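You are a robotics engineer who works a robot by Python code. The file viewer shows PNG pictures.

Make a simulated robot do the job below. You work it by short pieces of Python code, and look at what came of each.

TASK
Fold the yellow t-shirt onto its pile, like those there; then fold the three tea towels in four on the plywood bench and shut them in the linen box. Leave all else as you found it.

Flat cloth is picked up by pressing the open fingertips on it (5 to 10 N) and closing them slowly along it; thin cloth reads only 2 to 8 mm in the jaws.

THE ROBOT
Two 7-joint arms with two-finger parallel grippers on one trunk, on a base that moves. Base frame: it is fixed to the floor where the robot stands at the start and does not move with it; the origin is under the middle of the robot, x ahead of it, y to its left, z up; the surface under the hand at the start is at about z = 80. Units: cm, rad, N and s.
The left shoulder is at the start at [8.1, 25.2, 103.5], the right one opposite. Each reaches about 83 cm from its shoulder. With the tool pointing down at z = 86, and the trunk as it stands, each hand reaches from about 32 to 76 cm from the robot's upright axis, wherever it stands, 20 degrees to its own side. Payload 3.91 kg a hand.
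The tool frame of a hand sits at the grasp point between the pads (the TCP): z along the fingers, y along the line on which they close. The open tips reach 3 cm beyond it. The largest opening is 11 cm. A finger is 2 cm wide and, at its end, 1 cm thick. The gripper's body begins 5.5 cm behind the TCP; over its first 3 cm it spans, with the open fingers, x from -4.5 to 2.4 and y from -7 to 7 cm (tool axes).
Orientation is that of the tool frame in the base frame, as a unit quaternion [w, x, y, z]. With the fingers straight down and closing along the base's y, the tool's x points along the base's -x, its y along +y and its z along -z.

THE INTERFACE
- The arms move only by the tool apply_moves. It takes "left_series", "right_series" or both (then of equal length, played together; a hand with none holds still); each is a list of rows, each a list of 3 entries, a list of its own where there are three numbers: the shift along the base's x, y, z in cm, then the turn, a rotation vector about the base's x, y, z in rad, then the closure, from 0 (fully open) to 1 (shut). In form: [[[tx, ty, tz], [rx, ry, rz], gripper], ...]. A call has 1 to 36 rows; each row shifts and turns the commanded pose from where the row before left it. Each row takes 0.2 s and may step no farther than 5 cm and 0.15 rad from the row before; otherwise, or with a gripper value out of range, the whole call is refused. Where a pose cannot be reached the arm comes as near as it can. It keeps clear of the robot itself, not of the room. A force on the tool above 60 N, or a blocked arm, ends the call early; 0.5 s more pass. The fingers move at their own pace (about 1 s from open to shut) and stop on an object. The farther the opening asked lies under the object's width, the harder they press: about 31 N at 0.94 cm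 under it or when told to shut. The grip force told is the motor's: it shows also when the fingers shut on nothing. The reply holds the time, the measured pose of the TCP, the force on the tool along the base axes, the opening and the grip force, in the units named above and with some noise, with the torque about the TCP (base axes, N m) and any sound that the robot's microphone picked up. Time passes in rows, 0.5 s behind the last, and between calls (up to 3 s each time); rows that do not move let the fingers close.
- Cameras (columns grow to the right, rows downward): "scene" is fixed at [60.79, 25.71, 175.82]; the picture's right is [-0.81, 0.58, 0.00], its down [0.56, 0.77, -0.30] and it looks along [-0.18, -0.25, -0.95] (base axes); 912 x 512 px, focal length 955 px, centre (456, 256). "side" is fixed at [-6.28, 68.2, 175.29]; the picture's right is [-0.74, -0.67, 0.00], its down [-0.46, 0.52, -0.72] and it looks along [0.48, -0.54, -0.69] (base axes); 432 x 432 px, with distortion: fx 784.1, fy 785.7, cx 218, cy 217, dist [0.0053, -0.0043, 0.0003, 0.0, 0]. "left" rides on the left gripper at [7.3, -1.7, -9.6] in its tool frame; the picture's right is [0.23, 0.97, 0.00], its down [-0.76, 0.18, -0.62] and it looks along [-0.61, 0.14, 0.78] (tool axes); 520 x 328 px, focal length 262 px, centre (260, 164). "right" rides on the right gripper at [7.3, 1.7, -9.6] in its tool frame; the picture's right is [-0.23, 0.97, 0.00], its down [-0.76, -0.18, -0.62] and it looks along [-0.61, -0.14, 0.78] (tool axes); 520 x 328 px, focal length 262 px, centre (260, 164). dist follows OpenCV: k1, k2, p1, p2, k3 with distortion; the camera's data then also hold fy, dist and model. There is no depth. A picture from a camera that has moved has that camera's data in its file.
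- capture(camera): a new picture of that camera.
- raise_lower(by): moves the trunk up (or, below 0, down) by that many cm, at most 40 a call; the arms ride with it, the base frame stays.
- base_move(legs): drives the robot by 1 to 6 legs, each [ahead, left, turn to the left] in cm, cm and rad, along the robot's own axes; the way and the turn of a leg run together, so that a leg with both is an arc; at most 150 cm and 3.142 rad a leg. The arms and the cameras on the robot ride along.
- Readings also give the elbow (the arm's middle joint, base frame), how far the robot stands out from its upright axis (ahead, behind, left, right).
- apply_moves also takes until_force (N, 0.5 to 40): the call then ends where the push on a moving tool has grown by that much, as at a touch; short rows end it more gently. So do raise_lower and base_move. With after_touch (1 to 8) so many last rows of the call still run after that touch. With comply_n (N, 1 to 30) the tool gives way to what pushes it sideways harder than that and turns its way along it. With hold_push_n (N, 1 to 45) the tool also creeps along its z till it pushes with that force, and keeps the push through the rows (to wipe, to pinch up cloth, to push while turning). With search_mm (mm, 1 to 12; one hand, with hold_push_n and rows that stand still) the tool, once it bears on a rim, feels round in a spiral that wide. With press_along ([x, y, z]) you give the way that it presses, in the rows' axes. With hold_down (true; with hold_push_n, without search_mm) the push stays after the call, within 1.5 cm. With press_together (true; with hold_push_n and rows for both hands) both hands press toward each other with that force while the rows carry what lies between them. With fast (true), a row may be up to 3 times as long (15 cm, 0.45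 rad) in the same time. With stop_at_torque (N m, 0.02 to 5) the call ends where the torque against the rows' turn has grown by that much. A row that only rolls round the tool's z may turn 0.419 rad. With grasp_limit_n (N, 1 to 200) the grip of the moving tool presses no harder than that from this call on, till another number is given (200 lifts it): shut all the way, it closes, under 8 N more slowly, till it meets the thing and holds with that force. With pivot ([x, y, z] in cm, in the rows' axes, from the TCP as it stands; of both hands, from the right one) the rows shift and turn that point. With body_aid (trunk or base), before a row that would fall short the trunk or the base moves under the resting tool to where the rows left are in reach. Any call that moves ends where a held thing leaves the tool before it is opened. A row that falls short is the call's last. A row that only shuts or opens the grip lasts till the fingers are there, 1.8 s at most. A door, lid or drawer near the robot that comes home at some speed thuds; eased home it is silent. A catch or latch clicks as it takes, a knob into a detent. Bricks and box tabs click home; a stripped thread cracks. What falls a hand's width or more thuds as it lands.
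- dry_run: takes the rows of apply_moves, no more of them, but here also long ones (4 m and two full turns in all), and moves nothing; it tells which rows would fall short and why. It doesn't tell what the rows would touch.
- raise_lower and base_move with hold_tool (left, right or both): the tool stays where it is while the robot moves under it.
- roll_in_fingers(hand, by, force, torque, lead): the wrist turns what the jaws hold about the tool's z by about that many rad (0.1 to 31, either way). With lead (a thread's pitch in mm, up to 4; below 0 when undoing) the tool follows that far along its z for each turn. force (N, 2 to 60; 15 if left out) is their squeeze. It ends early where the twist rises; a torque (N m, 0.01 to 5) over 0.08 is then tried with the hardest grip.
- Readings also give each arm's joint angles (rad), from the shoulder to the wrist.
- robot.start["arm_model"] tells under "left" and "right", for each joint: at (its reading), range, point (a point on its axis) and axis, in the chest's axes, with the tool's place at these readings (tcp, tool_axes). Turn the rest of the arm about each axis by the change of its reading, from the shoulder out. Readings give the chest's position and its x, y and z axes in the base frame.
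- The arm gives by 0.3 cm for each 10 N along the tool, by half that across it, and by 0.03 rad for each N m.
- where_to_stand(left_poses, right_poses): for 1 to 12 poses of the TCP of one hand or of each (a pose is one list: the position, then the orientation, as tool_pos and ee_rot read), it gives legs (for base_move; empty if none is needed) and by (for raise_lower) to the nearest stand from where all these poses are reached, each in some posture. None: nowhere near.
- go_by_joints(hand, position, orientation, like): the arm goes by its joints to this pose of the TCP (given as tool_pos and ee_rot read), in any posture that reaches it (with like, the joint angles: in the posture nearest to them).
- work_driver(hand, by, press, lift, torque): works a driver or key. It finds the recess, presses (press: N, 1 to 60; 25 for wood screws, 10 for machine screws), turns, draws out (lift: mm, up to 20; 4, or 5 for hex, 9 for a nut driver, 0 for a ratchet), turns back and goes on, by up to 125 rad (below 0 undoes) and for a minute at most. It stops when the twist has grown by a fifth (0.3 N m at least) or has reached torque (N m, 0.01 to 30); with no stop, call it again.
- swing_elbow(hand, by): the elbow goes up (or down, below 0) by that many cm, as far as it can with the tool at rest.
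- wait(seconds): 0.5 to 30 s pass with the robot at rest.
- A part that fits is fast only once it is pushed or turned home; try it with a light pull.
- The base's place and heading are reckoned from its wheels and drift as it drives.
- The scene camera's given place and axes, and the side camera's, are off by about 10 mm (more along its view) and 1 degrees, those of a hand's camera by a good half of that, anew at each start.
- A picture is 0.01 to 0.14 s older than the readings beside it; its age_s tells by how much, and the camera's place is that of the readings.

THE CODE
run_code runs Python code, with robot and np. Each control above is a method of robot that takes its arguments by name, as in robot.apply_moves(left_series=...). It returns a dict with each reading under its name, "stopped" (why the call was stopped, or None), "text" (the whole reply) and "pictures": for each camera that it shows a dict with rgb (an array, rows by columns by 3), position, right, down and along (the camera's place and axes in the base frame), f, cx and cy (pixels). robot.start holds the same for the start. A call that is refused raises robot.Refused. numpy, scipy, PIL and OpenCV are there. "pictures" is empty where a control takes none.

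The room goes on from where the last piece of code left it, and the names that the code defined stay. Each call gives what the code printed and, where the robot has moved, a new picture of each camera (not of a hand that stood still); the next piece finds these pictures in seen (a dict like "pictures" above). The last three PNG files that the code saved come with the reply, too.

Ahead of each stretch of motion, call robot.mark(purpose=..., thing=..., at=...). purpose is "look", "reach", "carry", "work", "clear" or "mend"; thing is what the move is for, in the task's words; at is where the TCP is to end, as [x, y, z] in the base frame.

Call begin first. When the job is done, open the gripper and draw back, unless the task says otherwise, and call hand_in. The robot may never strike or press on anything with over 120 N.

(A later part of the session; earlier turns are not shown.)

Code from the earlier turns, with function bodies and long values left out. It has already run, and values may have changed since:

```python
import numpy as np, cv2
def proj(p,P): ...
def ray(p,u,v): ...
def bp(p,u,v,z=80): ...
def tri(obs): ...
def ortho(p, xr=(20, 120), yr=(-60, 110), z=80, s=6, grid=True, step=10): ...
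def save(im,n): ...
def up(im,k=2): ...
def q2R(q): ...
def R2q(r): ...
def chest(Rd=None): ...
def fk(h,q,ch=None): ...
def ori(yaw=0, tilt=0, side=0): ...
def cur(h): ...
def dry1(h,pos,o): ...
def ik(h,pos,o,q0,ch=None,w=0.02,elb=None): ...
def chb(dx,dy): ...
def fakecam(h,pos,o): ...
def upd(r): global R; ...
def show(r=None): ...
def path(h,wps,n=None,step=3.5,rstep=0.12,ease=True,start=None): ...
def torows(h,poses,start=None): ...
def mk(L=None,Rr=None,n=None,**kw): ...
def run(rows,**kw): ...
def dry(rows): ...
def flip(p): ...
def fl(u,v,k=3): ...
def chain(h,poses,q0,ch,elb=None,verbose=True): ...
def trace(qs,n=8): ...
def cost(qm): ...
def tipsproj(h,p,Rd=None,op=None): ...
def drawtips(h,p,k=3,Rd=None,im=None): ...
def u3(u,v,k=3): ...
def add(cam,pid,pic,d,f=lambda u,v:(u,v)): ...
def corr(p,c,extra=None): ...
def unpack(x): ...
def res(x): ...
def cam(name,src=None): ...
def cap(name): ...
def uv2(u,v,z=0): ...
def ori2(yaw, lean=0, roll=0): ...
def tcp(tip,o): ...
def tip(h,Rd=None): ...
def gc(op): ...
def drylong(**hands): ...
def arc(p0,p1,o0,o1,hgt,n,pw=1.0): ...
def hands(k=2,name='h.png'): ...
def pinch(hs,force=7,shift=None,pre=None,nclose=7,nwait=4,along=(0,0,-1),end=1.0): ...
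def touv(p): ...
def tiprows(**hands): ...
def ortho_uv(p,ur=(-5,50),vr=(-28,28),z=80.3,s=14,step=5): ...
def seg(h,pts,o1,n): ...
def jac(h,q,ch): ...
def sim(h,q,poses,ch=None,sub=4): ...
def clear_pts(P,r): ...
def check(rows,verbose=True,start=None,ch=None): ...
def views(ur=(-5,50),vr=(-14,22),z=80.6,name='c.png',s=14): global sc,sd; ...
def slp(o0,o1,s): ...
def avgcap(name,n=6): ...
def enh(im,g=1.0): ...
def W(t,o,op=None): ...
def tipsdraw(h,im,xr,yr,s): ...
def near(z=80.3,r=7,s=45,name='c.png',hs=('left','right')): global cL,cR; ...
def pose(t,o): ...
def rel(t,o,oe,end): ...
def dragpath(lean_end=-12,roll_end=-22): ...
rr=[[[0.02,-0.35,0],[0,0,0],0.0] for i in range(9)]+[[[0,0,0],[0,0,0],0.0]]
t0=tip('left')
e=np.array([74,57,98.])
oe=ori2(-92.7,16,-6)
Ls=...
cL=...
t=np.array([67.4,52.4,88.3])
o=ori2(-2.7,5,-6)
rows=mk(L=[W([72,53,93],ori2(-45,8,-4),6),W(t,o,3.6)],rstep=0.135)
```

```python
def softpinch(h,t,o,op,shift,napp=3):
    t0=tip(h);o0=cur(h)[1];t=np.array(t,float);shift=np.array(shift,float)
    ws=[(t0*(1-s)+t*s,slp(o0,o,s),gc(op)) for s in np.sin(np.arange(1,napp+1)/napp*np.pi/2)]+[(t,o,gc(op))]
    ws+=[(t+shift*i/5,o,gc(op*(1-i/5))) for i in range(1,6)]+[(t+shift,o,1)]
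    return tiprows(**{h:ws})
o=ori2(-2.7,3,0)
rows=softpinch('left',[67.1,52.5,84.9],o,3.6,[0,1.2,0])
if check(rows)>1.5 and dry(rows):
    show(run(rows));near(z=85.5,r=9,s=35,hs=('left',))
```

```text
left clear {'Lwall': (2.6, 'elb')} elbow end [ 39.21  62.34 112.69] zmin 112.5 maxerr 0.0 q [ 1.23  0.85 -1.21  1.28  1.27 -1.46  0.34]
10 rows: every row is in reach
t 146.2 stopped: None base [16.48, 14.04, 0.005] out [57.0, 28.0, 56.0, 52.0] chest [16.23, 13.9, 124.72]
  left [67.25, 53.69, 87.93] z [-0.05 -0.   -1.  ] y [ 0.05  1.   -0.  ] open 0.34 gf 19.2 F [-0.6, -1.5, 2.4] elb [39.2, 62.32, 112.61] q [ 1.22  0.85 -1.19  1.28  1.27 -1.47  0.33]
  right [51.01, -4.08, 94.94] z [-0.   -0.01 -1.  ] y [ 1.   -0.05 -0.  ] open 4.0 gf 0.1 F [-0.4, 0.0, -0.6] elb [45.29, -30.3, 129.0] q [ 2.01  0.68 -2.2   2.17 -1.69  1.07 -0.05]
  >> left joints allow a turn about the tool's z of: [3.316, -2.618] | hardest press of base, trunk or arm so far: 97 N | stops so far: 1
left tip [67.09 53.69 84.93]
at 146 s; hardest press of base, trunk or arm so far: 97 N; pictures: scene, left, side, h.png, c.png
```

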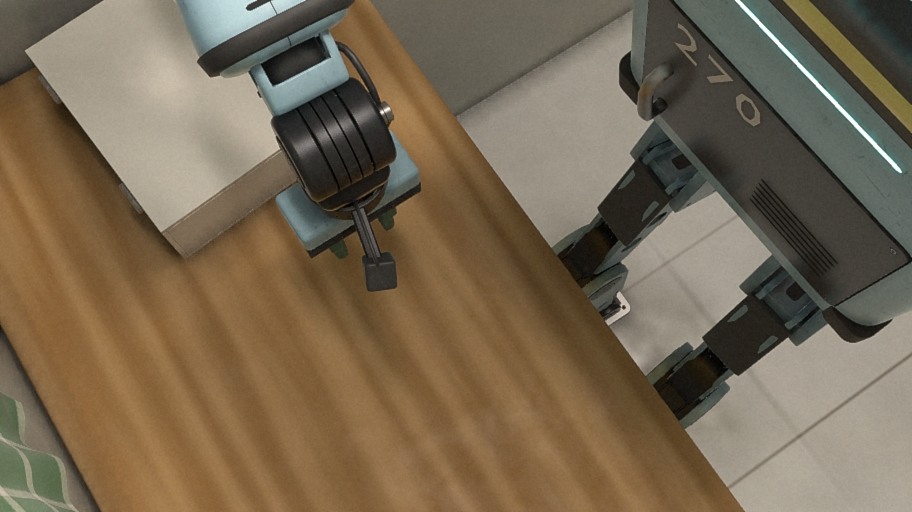

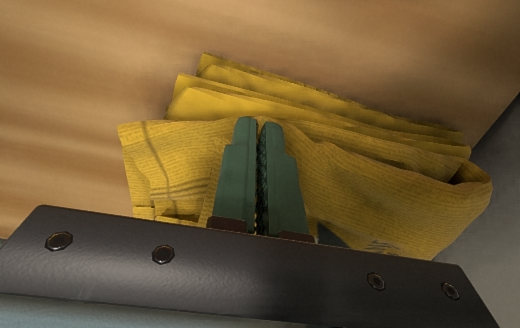

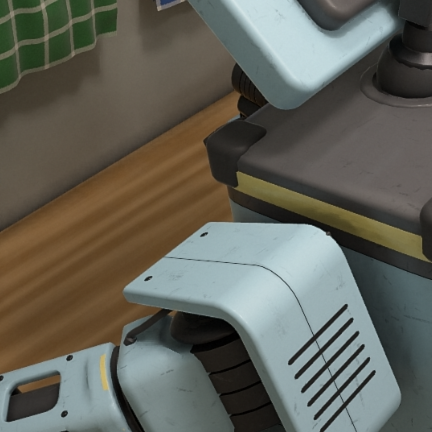

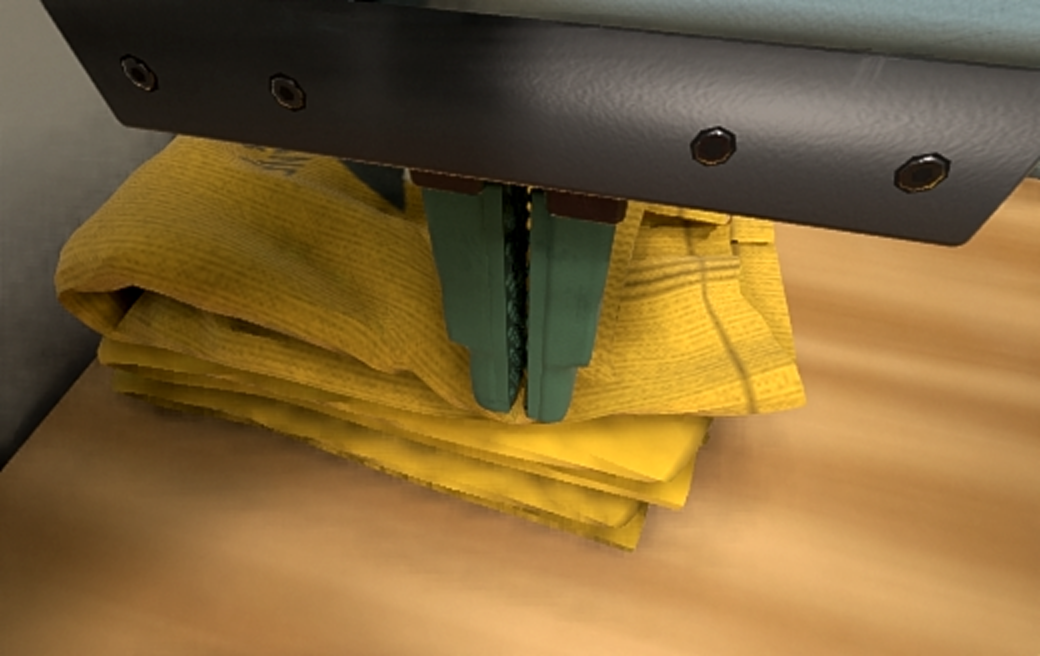

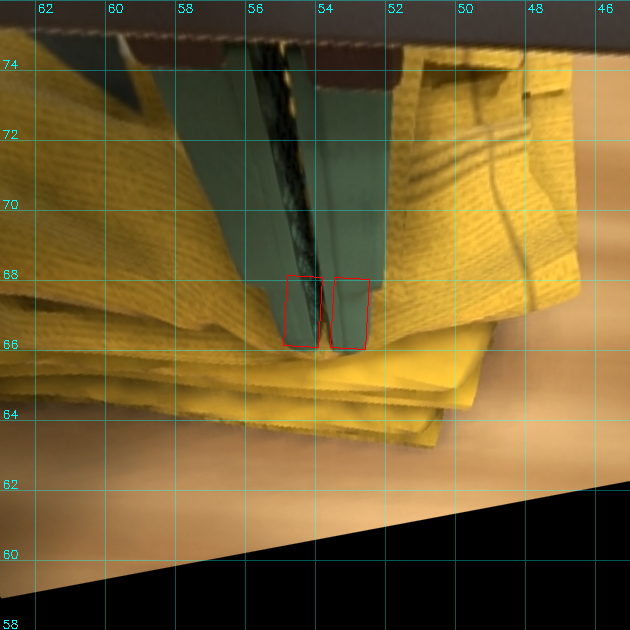

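```python
o0=cur('left')[1];o=ori2(-2.7,0,-20);t0=tip('left');t=np.array([67.0,49.7,86.4])
Ls=[(t0+[0,-0.1,0.9],slp(o0,o,0.1),1)]+[(np.array([t[0],t0[1]+(t[1]-t0[1])*s,t[2]]),slp(o0,o,min(1,0.2+0.85*s)),1) for s in(0.2,0.45,0.7,0.9,1)]
Ls+=[(t,o,1),(t+[0,0,0.1],o,gc(1.8)),(t+[0,-0.2,0.6],o,gc(3.4)),(t+[0.3,-0.5,2.2],o,gc(3.6))]
p=Ls[-1][0];e=np.array([81.5,51.3,89.3]);oe=ori2(-2.7,-24,-2)
for i in range(1,8):
    s=i/7;se=s*s*(3-2*s);Ls.append((np.array([p[0]+(e[0]-p[0])*se,p[1]+(e[1]-p[1])*se,p[2]+(e[2]-p[2])*s+2*np.sin(np.pi*s)]),slp(o,oe,s),gc(3.6)))
rows=tiprows(left=Ls)
if check(rows)>1.0 and dry(rows):
    show(run(rows));near(z=86,r=10,s=32,hs=('left',))
```

```text
left clear {'Lwall': (2.5, 'elb'), 'back': (5.6, 'body')} elbow end [ 42.82  58.53 112.89] zmin 112.5 maxerr 0.0 q [ 1.3   0.7  -1.16  1.11  1.04 -1.1   0.35]
17 rows: every row is in reach
t 149.9 stopped: None base [16.48, 14.04, 0.005] out [66.0, 28.0, 52.0, 52.0] chest [16.24, 13.94, 124.74]
  left [80.32, 51.33, 92.1] z [ 0.41  0.02 -0.91] y [0.03 1.   0.04] open 3.63 gf 0.0 F [-0.1, 0.0, 0.1] elb [42.9, 58.49, 113.01] q [ 1.3   0.7  -1.16  1.1   1.04 -1.1   0.35]
  right [51.03, -4.04, 94.96] z [-0.   -0.01 -1.  ] y [ 1.   -0.05 -0.  ] open 4.0 gf 0.0 F [-0.5, 0.0, -0.8] elb [45.29, -30.3, 129.0] q [ 2.01  0.68 -2.2   2.17 -1.69  1.07 -0.05]
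  >> left joints allow a turn about the tool's z of: [3.491, -2.793] | hardest press of base, trunk or arm so far: 97 N | stops so far: 1
left tip [81.54 51.39 89.36]
at 150 s; hardest press of base, trunk or arm so far: 97 N; pictures: scene, left, side, h.png, c.png
```

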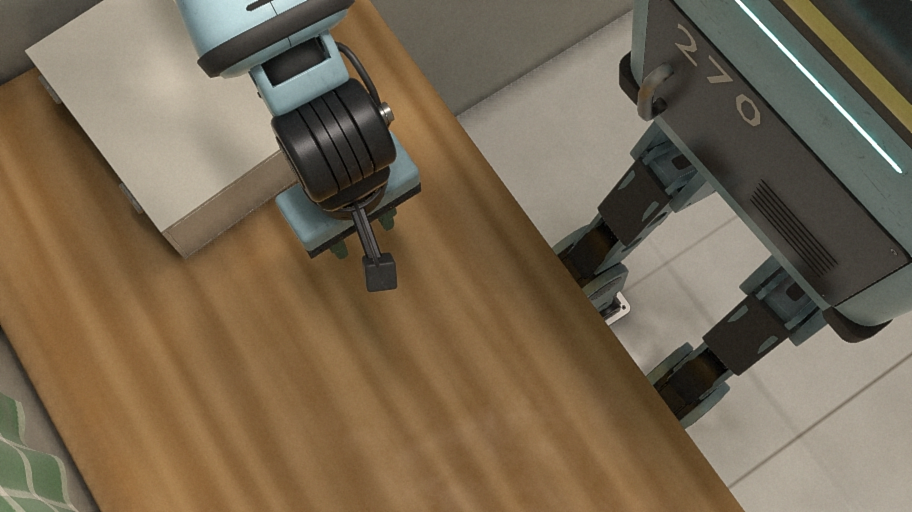

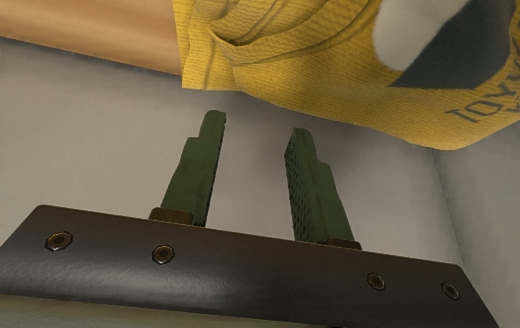

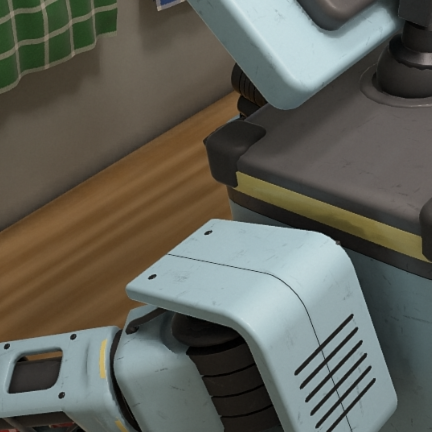

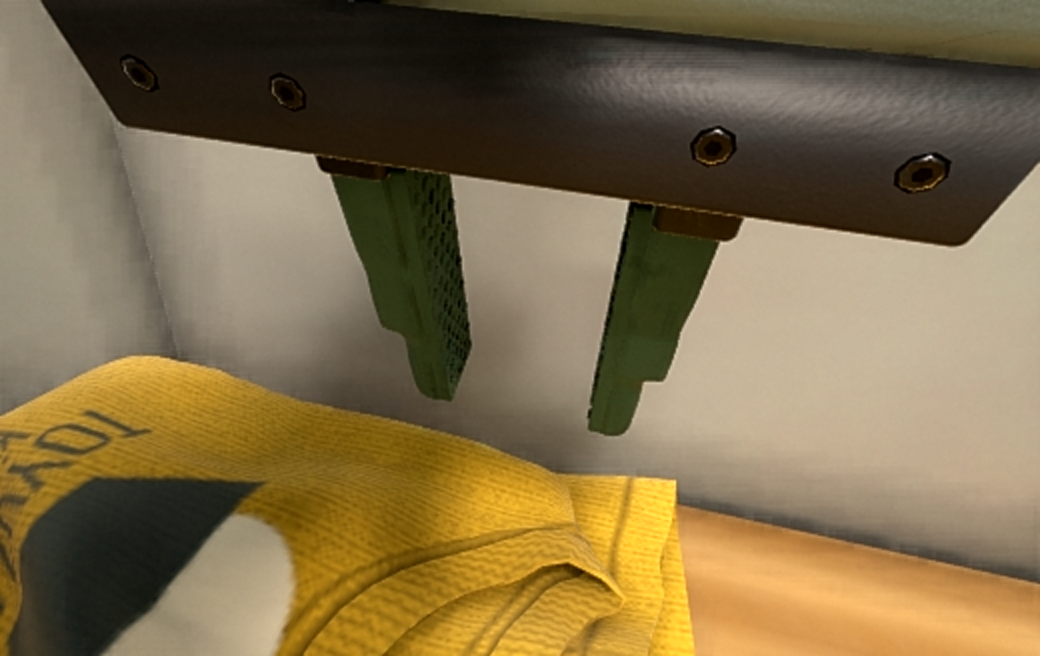

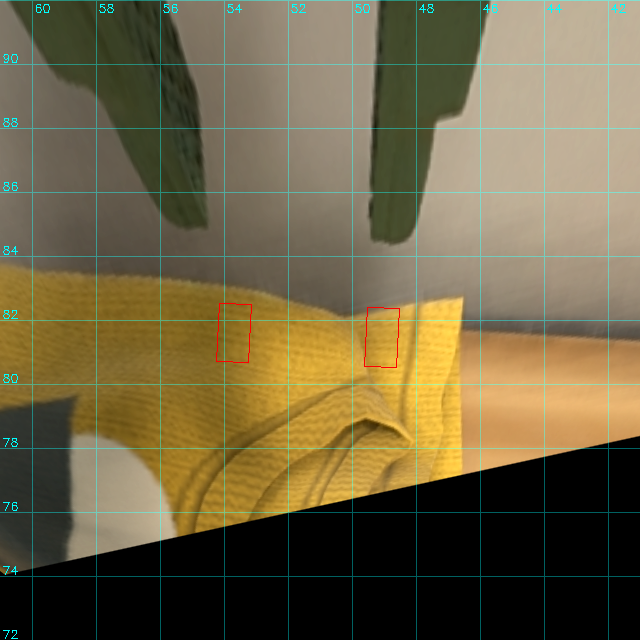

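```python
o=ori2(-2.7,-18,0)
rows=softpinch('left',[81.5,50.7,85.2],o,3.6,[0,1.2,0])
if check(rows)>1.0 and dry(rows):
    show(run(rows));near(z=85.5,r=9,s=35,hs=('left',))
```

```text
left clear {'back': (4.6, 'body')} elbow end [ 44.61  55.5  112.1 ] zmin 112.0 maxerr 0.0 q [ 1.3   0.59 -1.16  0.85  1.14 -1.1   0.17]
10 rows: every row is in reach
t 152.1 stopped: None base [16.48, 14.04, 0.005] out [67.0, 28.0, 49.0, 52.0] chest [16.23, 13.9, 124.74]
  left [80.57, 51.95, 88.04] z [ 0.31 -0.01 -0.95] y [ 0.04  1.   -0.  ] open 0.25 gf 25.4 F [-0.4, -0.9, 0.9] elb [44.52, 55.49, 111.92] q [ 1.29  0.59 -1.14  0.85  1.13 -1.1   0.17]
  right [51.02, -4.07, 94.95] z [-0.   -0.01 -1.  ] y [ 1.   -0.05 -0.  ] open 4.0 gf 0.0 F [-0.6, 0.0, -0.6] elb [45.29, -30.3, 129.0] q [ 2.01  0.68 -2.2   2.17 -1.69  1.07 -0.05]
  >> left joints allow a turn about the tool's z of: [3.142, -2.967] | hardest press of base, trunk or arm so far: 97 N | stops so far: 1
left tip [81.5  51.91 85.19]
at 152 s; hardest press of base, trunk or arm so far: 97 N; pictures: scene, left, side, h.png, c.png
```

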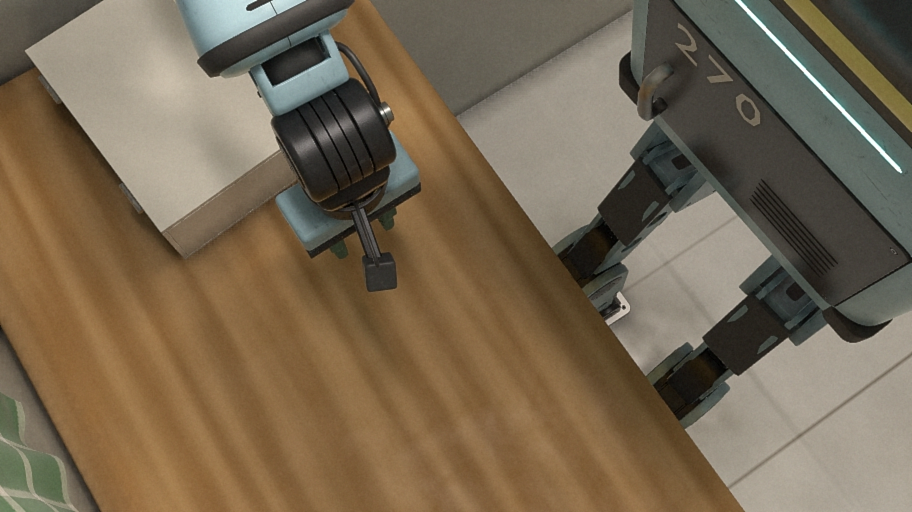

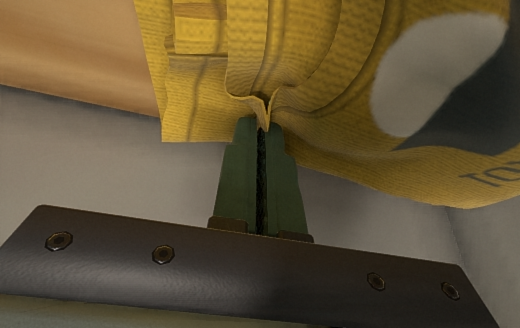

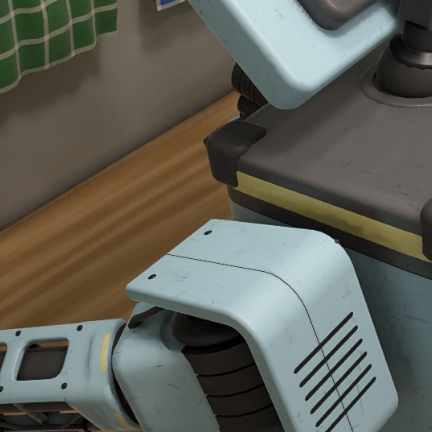

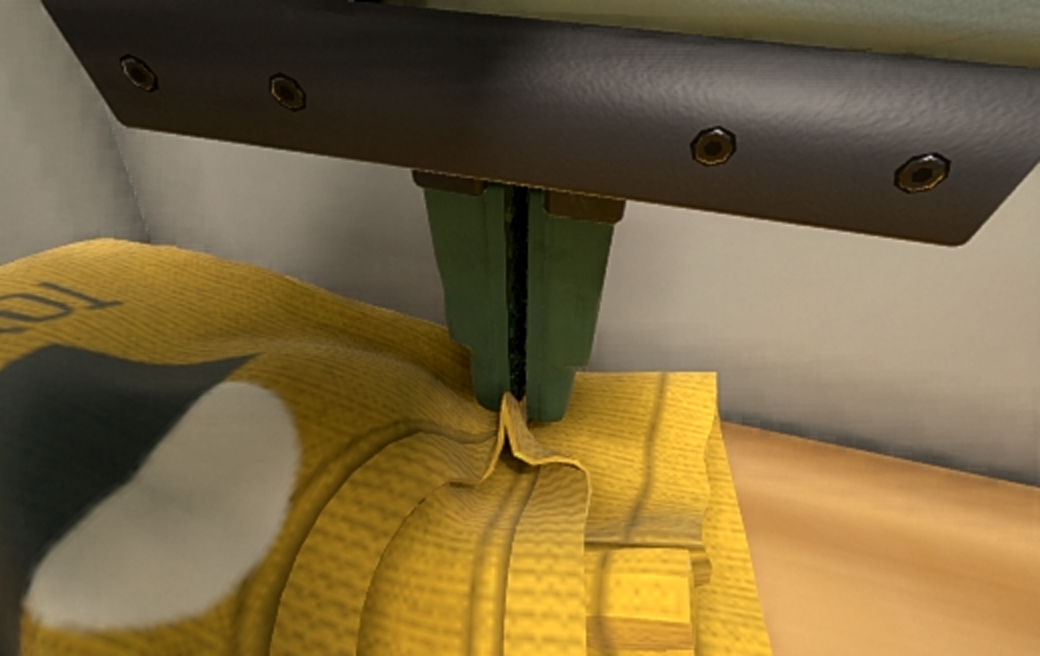

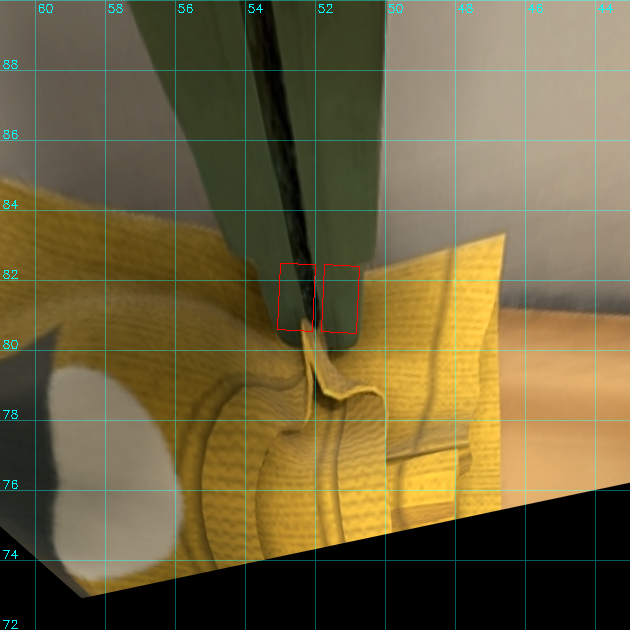

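```python
o0=cur('left')[1];o=ori2(-2.7,-18,-20);t0=tip('left');t=np.array([82.2,49.1,86.6])
Ls=[(t0+[0.1,-0.1,0.9],slp(o0,o,0.1),1)]+[(np.array([t0[0]+(t[0]-t0[0])*s,t0[1]+(t[1]-t0[1])*s,t[2]]),slp(o0,o,min(1,0.2+0.85*s)),1) for s in(0.25,0.55,0.85,1)]
Ls+=[(t,o,1),(t+[0,0,0.1],o,gc(1.8)),(t+[0,-0.2,0.6],o,gc(3.4)),(t+[-0.3,-0.5,2.2],o,gc(3.8))]
p=Ls[-1][0];e=np.array([67,42,99.]);oe=ori2(42,-8,0)
for i in range(1,10):
    s=i/9;se=s*s*(3-2*s);Ls.append((np.array([p[0]+(e[0]-p[0])*se,p[1]+(e[1]-p[1])*se,p[2]+(e[2]-p[2])*(1-(1-s)**1.5)]),slp(o,oe,s),gc(3.8+7.2*s)))
rows=tiprows(left=Ls)
if check(rows)>1.0 and dry(rows):
    k=9
    run({'left_series':rows['left_series'][:k]})
    robot.mark(purpose='clear',thing='the yellow t-shirt on its pile',at=[float(v) for v in tcp(e,oe)])
    show(run({'left_series':rows['left_series'][k:]}));cL=cap('left');PLpile2=cL
    save(up(flip(cL),3),'h.png');save(ortho(cL,(55,92),(38,75),85.5,20,step=5),'c.png')
```

```text
left clear {'Lwall': (4.9, 'elb'), 'back': (3.1, 'body')} elbow end [ 42.18  59.92 114.04] zmin 112.4 maxerr 0.0 q [ 1.31  0.75 -1.02  1.7   1.11 -1.82  1.52]
18 rows: every row is in reach
t 156.5 stopped: None base [16.48, 14.04, 0.005] out [56.0, 28.0, 54.0, 52.0] chest [16.23, 13.93, 124.74]
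  left [66.61, 41.72, 101.98] z [ 0.11  0.09 -0.99] y [-0.67  0.74 -0.  ] open 11.0 gf 0.1 F [0.1, -0.2, 0.2] elb [42.21, 60.2, 114.59] q [ 1.33  0.76 -1.06  1.71  1.13 -1.8   1.53]
  right [51.02, -4.05, 94.94] z [-0.   -0.01 -1.  ] y [ 1.   -0.05 -0.  ] open 4.0 gf 0.0 F [-0.6, 0.5, -0.6] elb [45.29, -30.3, 129.0] q [ 2.01  0.68 -2.2   2.17 -1.69  1.07 -0.05]
  >> left joints allow a turn about the tool's z of: [4.538, -1.571] | hardest press of base, trunk or arm so far: 97 N | stops so far: 1
at 157 s; hardest press of base, trunk or arm so far: 97 N; pictures: scene, left, side, h.png, c.png
```

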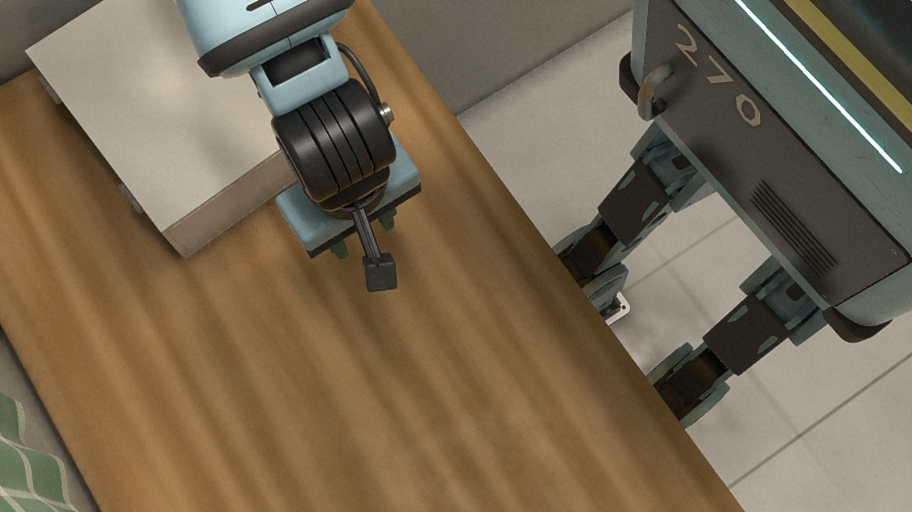

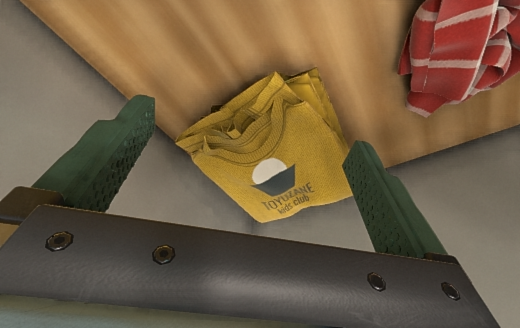

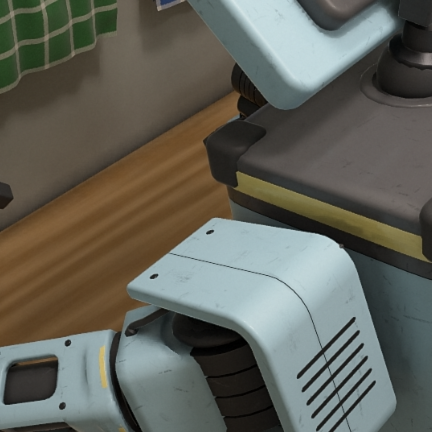

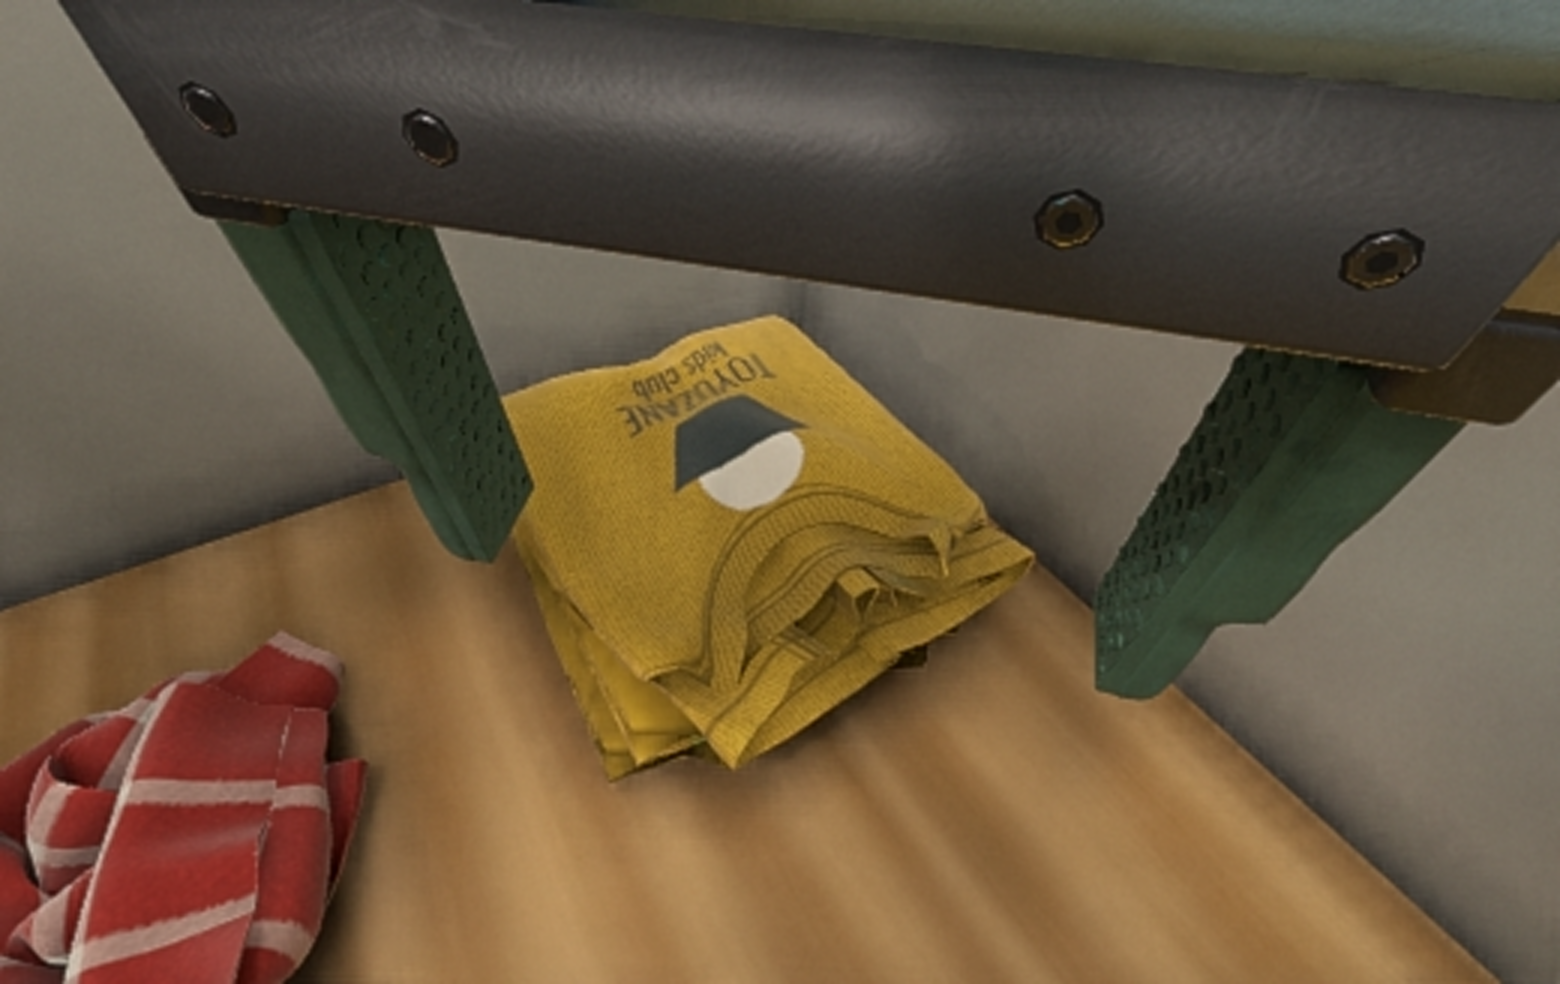

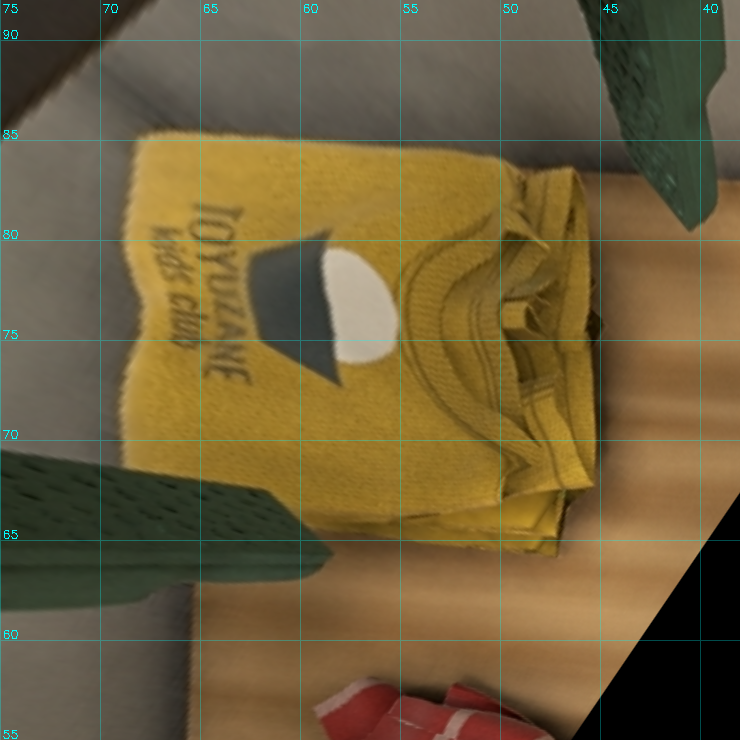

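```python
o=ori2(-22,-78,0);t=np.array([58,24,112.])
fc=fakecam('left',tcp(t,o),o);print(fc['position'],proj(fc,[[80,30,108],[80,30,138],[80,-3,108],[80,-3,138],[80,-35,110],[80,-35,138]])[0])
rows=mk(L=[W(t,o,11)],rstep=0.135)
if check(rows)>1.0 and dry(rows):
    robot.mark(purpose='look',thing='the tea towels on the rail',at=[float(v) for v in tcp(t,o)])
    show(run(rows));cL=avgcap('left',3);PW1=cL;save(up(flip(cL),3),'h.png')
```

```text
[ 44.53  27.61 107.48] [[373.82  69.65]
 [299.69 254.03]
 [142.19   9.38]
 [137.56 184.81]
 [-12.34 -17.58]
 [ 16.74 133.24]]
left clear {'Lwall': (2.2, 'elb')} elbow end [ 43.32  60.96 121.68] zmin 113.9 maxerr 3.9 q [ 1.71  0.8  -1.89  2.48 -0.15 -1.31  1.71]
14 rows: left hand would fall short: row 10, 11, 12, 13, 14 (row 10: joint 4 at its end (1 is at the shoulder); short by 0.7 cm and 0.052 rad; the last pose is in reach with the trunk moved by -40.0 cm; with body_aid the robot looks for a place from which the rows are in reach)
at 157 s; hardest press of base, trunk or arm so far: 97 N; pictures: scene, side
```

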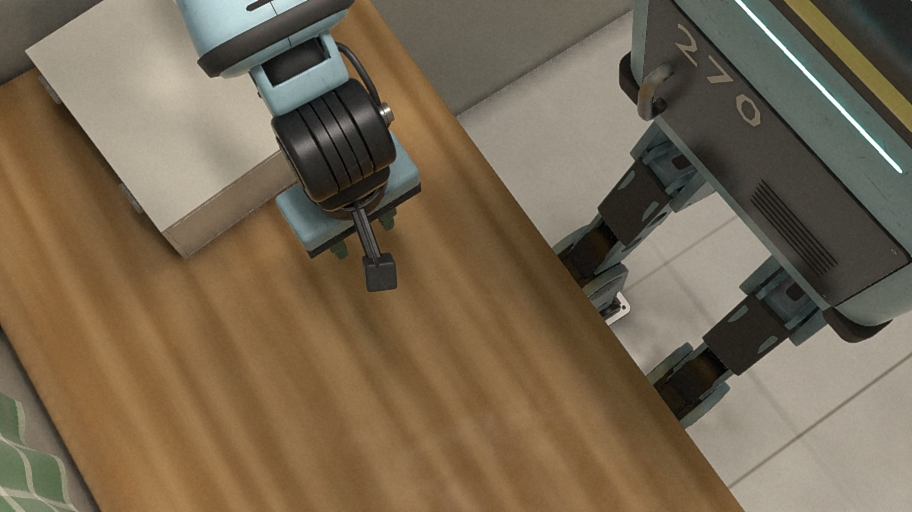

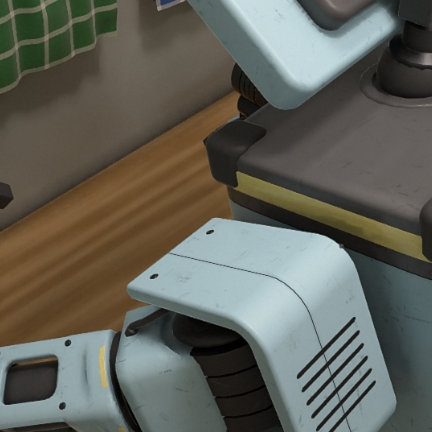

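```python
o=ori2(-38,-84,0);t=np.array([63,20,108.])
fc=fakecam('left',tcp(t,o),o);print(fc['position'],proj(fc,[[80,30,108],[80,30,138],[80,-3,108],[80,-3,138],[80,-35,110],[80,-35,138]])[0])
rows=mk(L=[W([67,32,103],ori2(0,-45,0),11),W(t,o,11)],rstep=0.135)
if check(rows)>1.0 and dry(rows):
    robot.mark(purpose='look',thing='the tea towels on the rail',at=[float(v) for v in tcp(t,o)])
    show(run(rows));cL=avgcap('left',3);PW1=cL;save(up(flip(cL),3),'h.png')
```

```text
[ 51.48  26.85 102.06] [[459.2  135.19]
 [332.31 312.78]
 [201.77  33.94]
 [184.9  196.48]
 [ 86.42   0.22]
 [ 99.77 129.31]]
left clear {'Lwall': (2.0, 'elb')} elbow end [ 36.41  62.87 109.5 ] zmin 109.5 maxerr 0.0 q [ 1.06  0.88 -1.3   2.31 -0.27 -0.71  1.33]
17 rows: every row is in reach
t 160.4 stopped: None base [16.48, 14.04, 0.005] out [51.0, 28.0, 56.0, 52.0] chest [16.27, 13.92, 124.7]
  left [60.61, 21.79, 108.21] z [ 0.79 -0.61 -0.1 ] y [0.61 0.79 0.  ] open 11.0 gf 0.1 F [0.0, 0.3, 0.1] elb [36.4, 62.8, 109.31] q [ 1.05  0.87 -1.29  2.31 -0.28 -0.71  1.33]
  right [51.03, -4.07, 94.96] z [-0.   -0.01 -1.  ] y [ 1.   -0.05 -0.  ] open 4.0 gf 0.1 F [-0.6, 0.2, -0.7] elb [45.29, -30.3, 129.0] q [ 2.01  0.68 -2.2   2.17 -1.69  1.07 -0.05]
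  >> left joints allow a turn about the tool's z of: [5.411, -3.491] | hardest press of base, trunk or arm so far: 97 N | stops so far: 1
at 160 s; hardest press of base, trunk or arm so far: 97 N; pictures: scene, left, side, h.png
```

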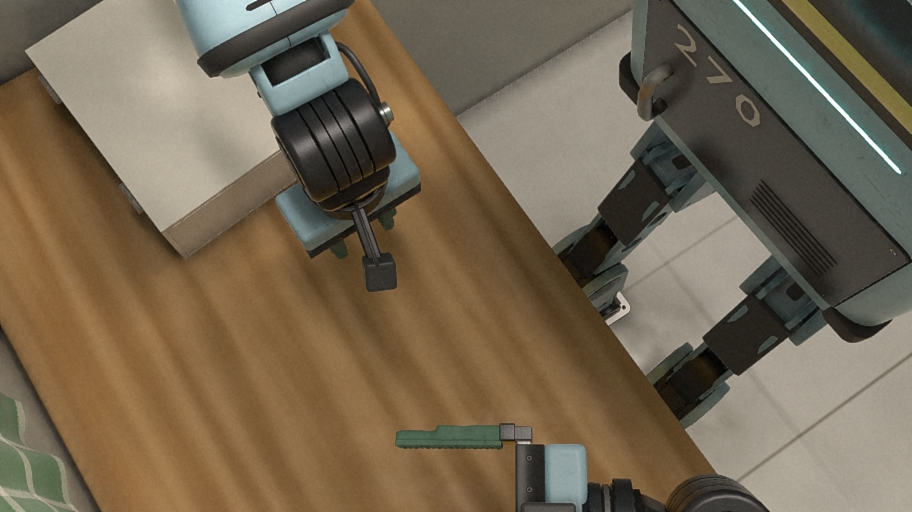

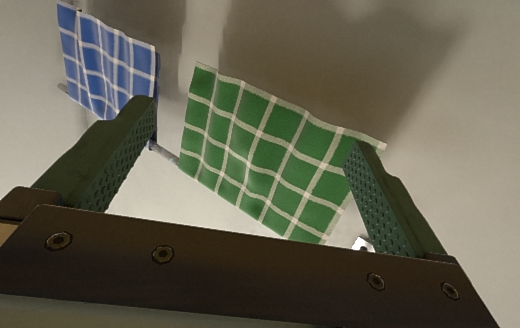

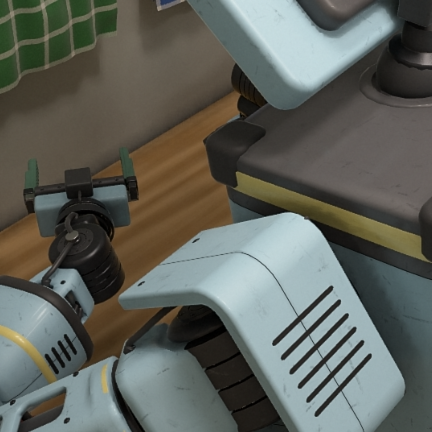

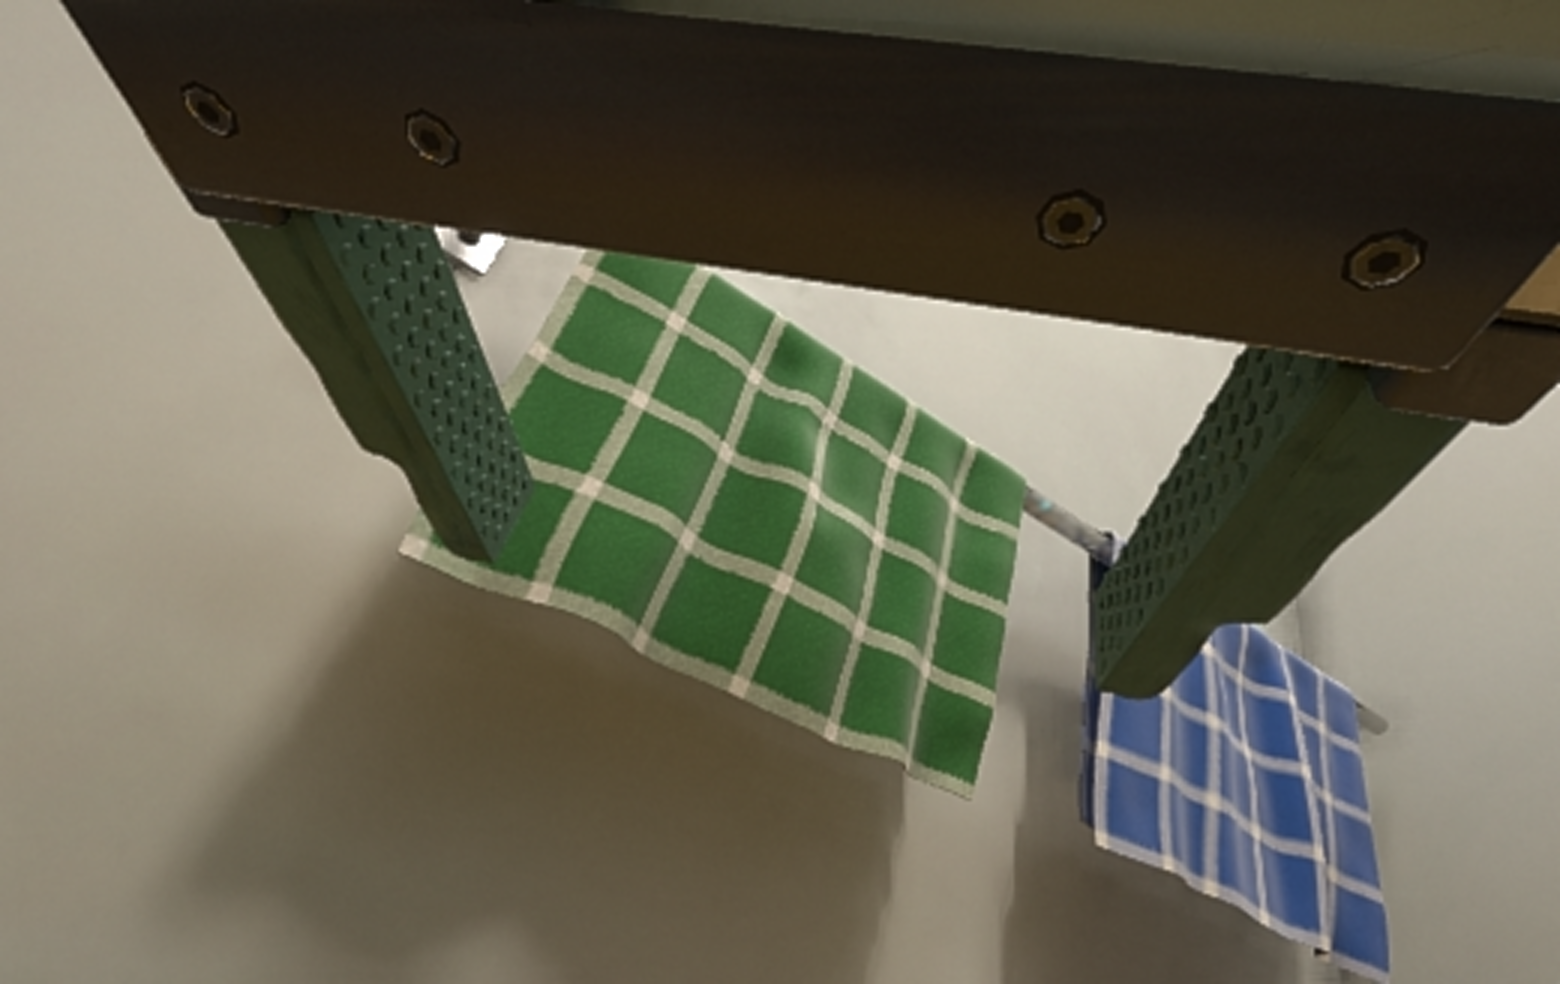

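```python
sc=avgcap('scene');sd=avgcap('side')
save(up(enh(sd['rgb'][:110,:220]),7),'a.png');save(up(enh(sc['rgb'][380:,:110]),7),'b.png')
def orthow(p,x0,yr=(-50,45),zr=(100,145),s=12):
    # plane parallel to back wall through (x0, y=0); image: left=+y, up=+z
    ys=np.arange(yr[1],yr[0],-1/s);zs=np.arange(zr[1],zr[0],-1/s);Z,Y=np.meshgrid(zs,ys,indexing='ij')
    uv,d=proj(p,np.stack([x0+0.045*Y,Y,Z],-1));uv[d<=0]=-10
    im=cv2.remap(np.ascontiguousarray(p['rgb']),uv[...,0].astype('f4'),uv[...,1].astype('f4'),cv2.INTER_LINEAR);ov=im.copy()
    for z in range(int(np.ceil(zr[0]/5))*5,int(zr[1])+1,5):
        r=int((zr[1]-z)*s);cv2.line(ov,(0,r),(im.shape[1],r),(0,255,255),1)
    for y in range(int(np.ceil(yr[0]/5))*5,int(yr[1])+1,5):
        c=int((yr[1]-y)*s);cv2.line(ov,(c,0),(c,im.shape[0]),(0,255,255),1)
    im=cv2.addWeighted(ov,0.25,im,0.75,0)
    for z in range(int(np.ceil(zr[0]/5))*5,int(zr[1])+1,5): cv2.putText(im,str(z),(2,int((zr[1]-z)*s)-2),0,0.4,(0,255,255),1)
    for y in range(int(np.ceil(yr[0]/5))*5,int(yr[1])+1,5): cv2.putText(im,str(y),(int((yr[1]-y)*s)+2,12),0,0.4,(0,255,255),1)
    return im
print('green R corner',tri([(PW1,*fl(972,798)),(sd,116.5,34.5)]))
print('blue L corner',tri([(PW1,*fl(1097,845)),(sd,157.5,10)]))
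save(np.vstack([orthow(PW1,78.5),orthow(sd,78.5,zr=(100,125))]),'c.png')
```

```text
green R corner (array([ 78.49,  -1.35, 111.05]), [0.39, 0.39])
blue L corner (array([ 78.28, -10.27, 111.52]), [0.44, 0.44])
at 160 s; hardest press of base, trunk or arm so far: 97 N; pictures: a.png, b.png, c.png
```

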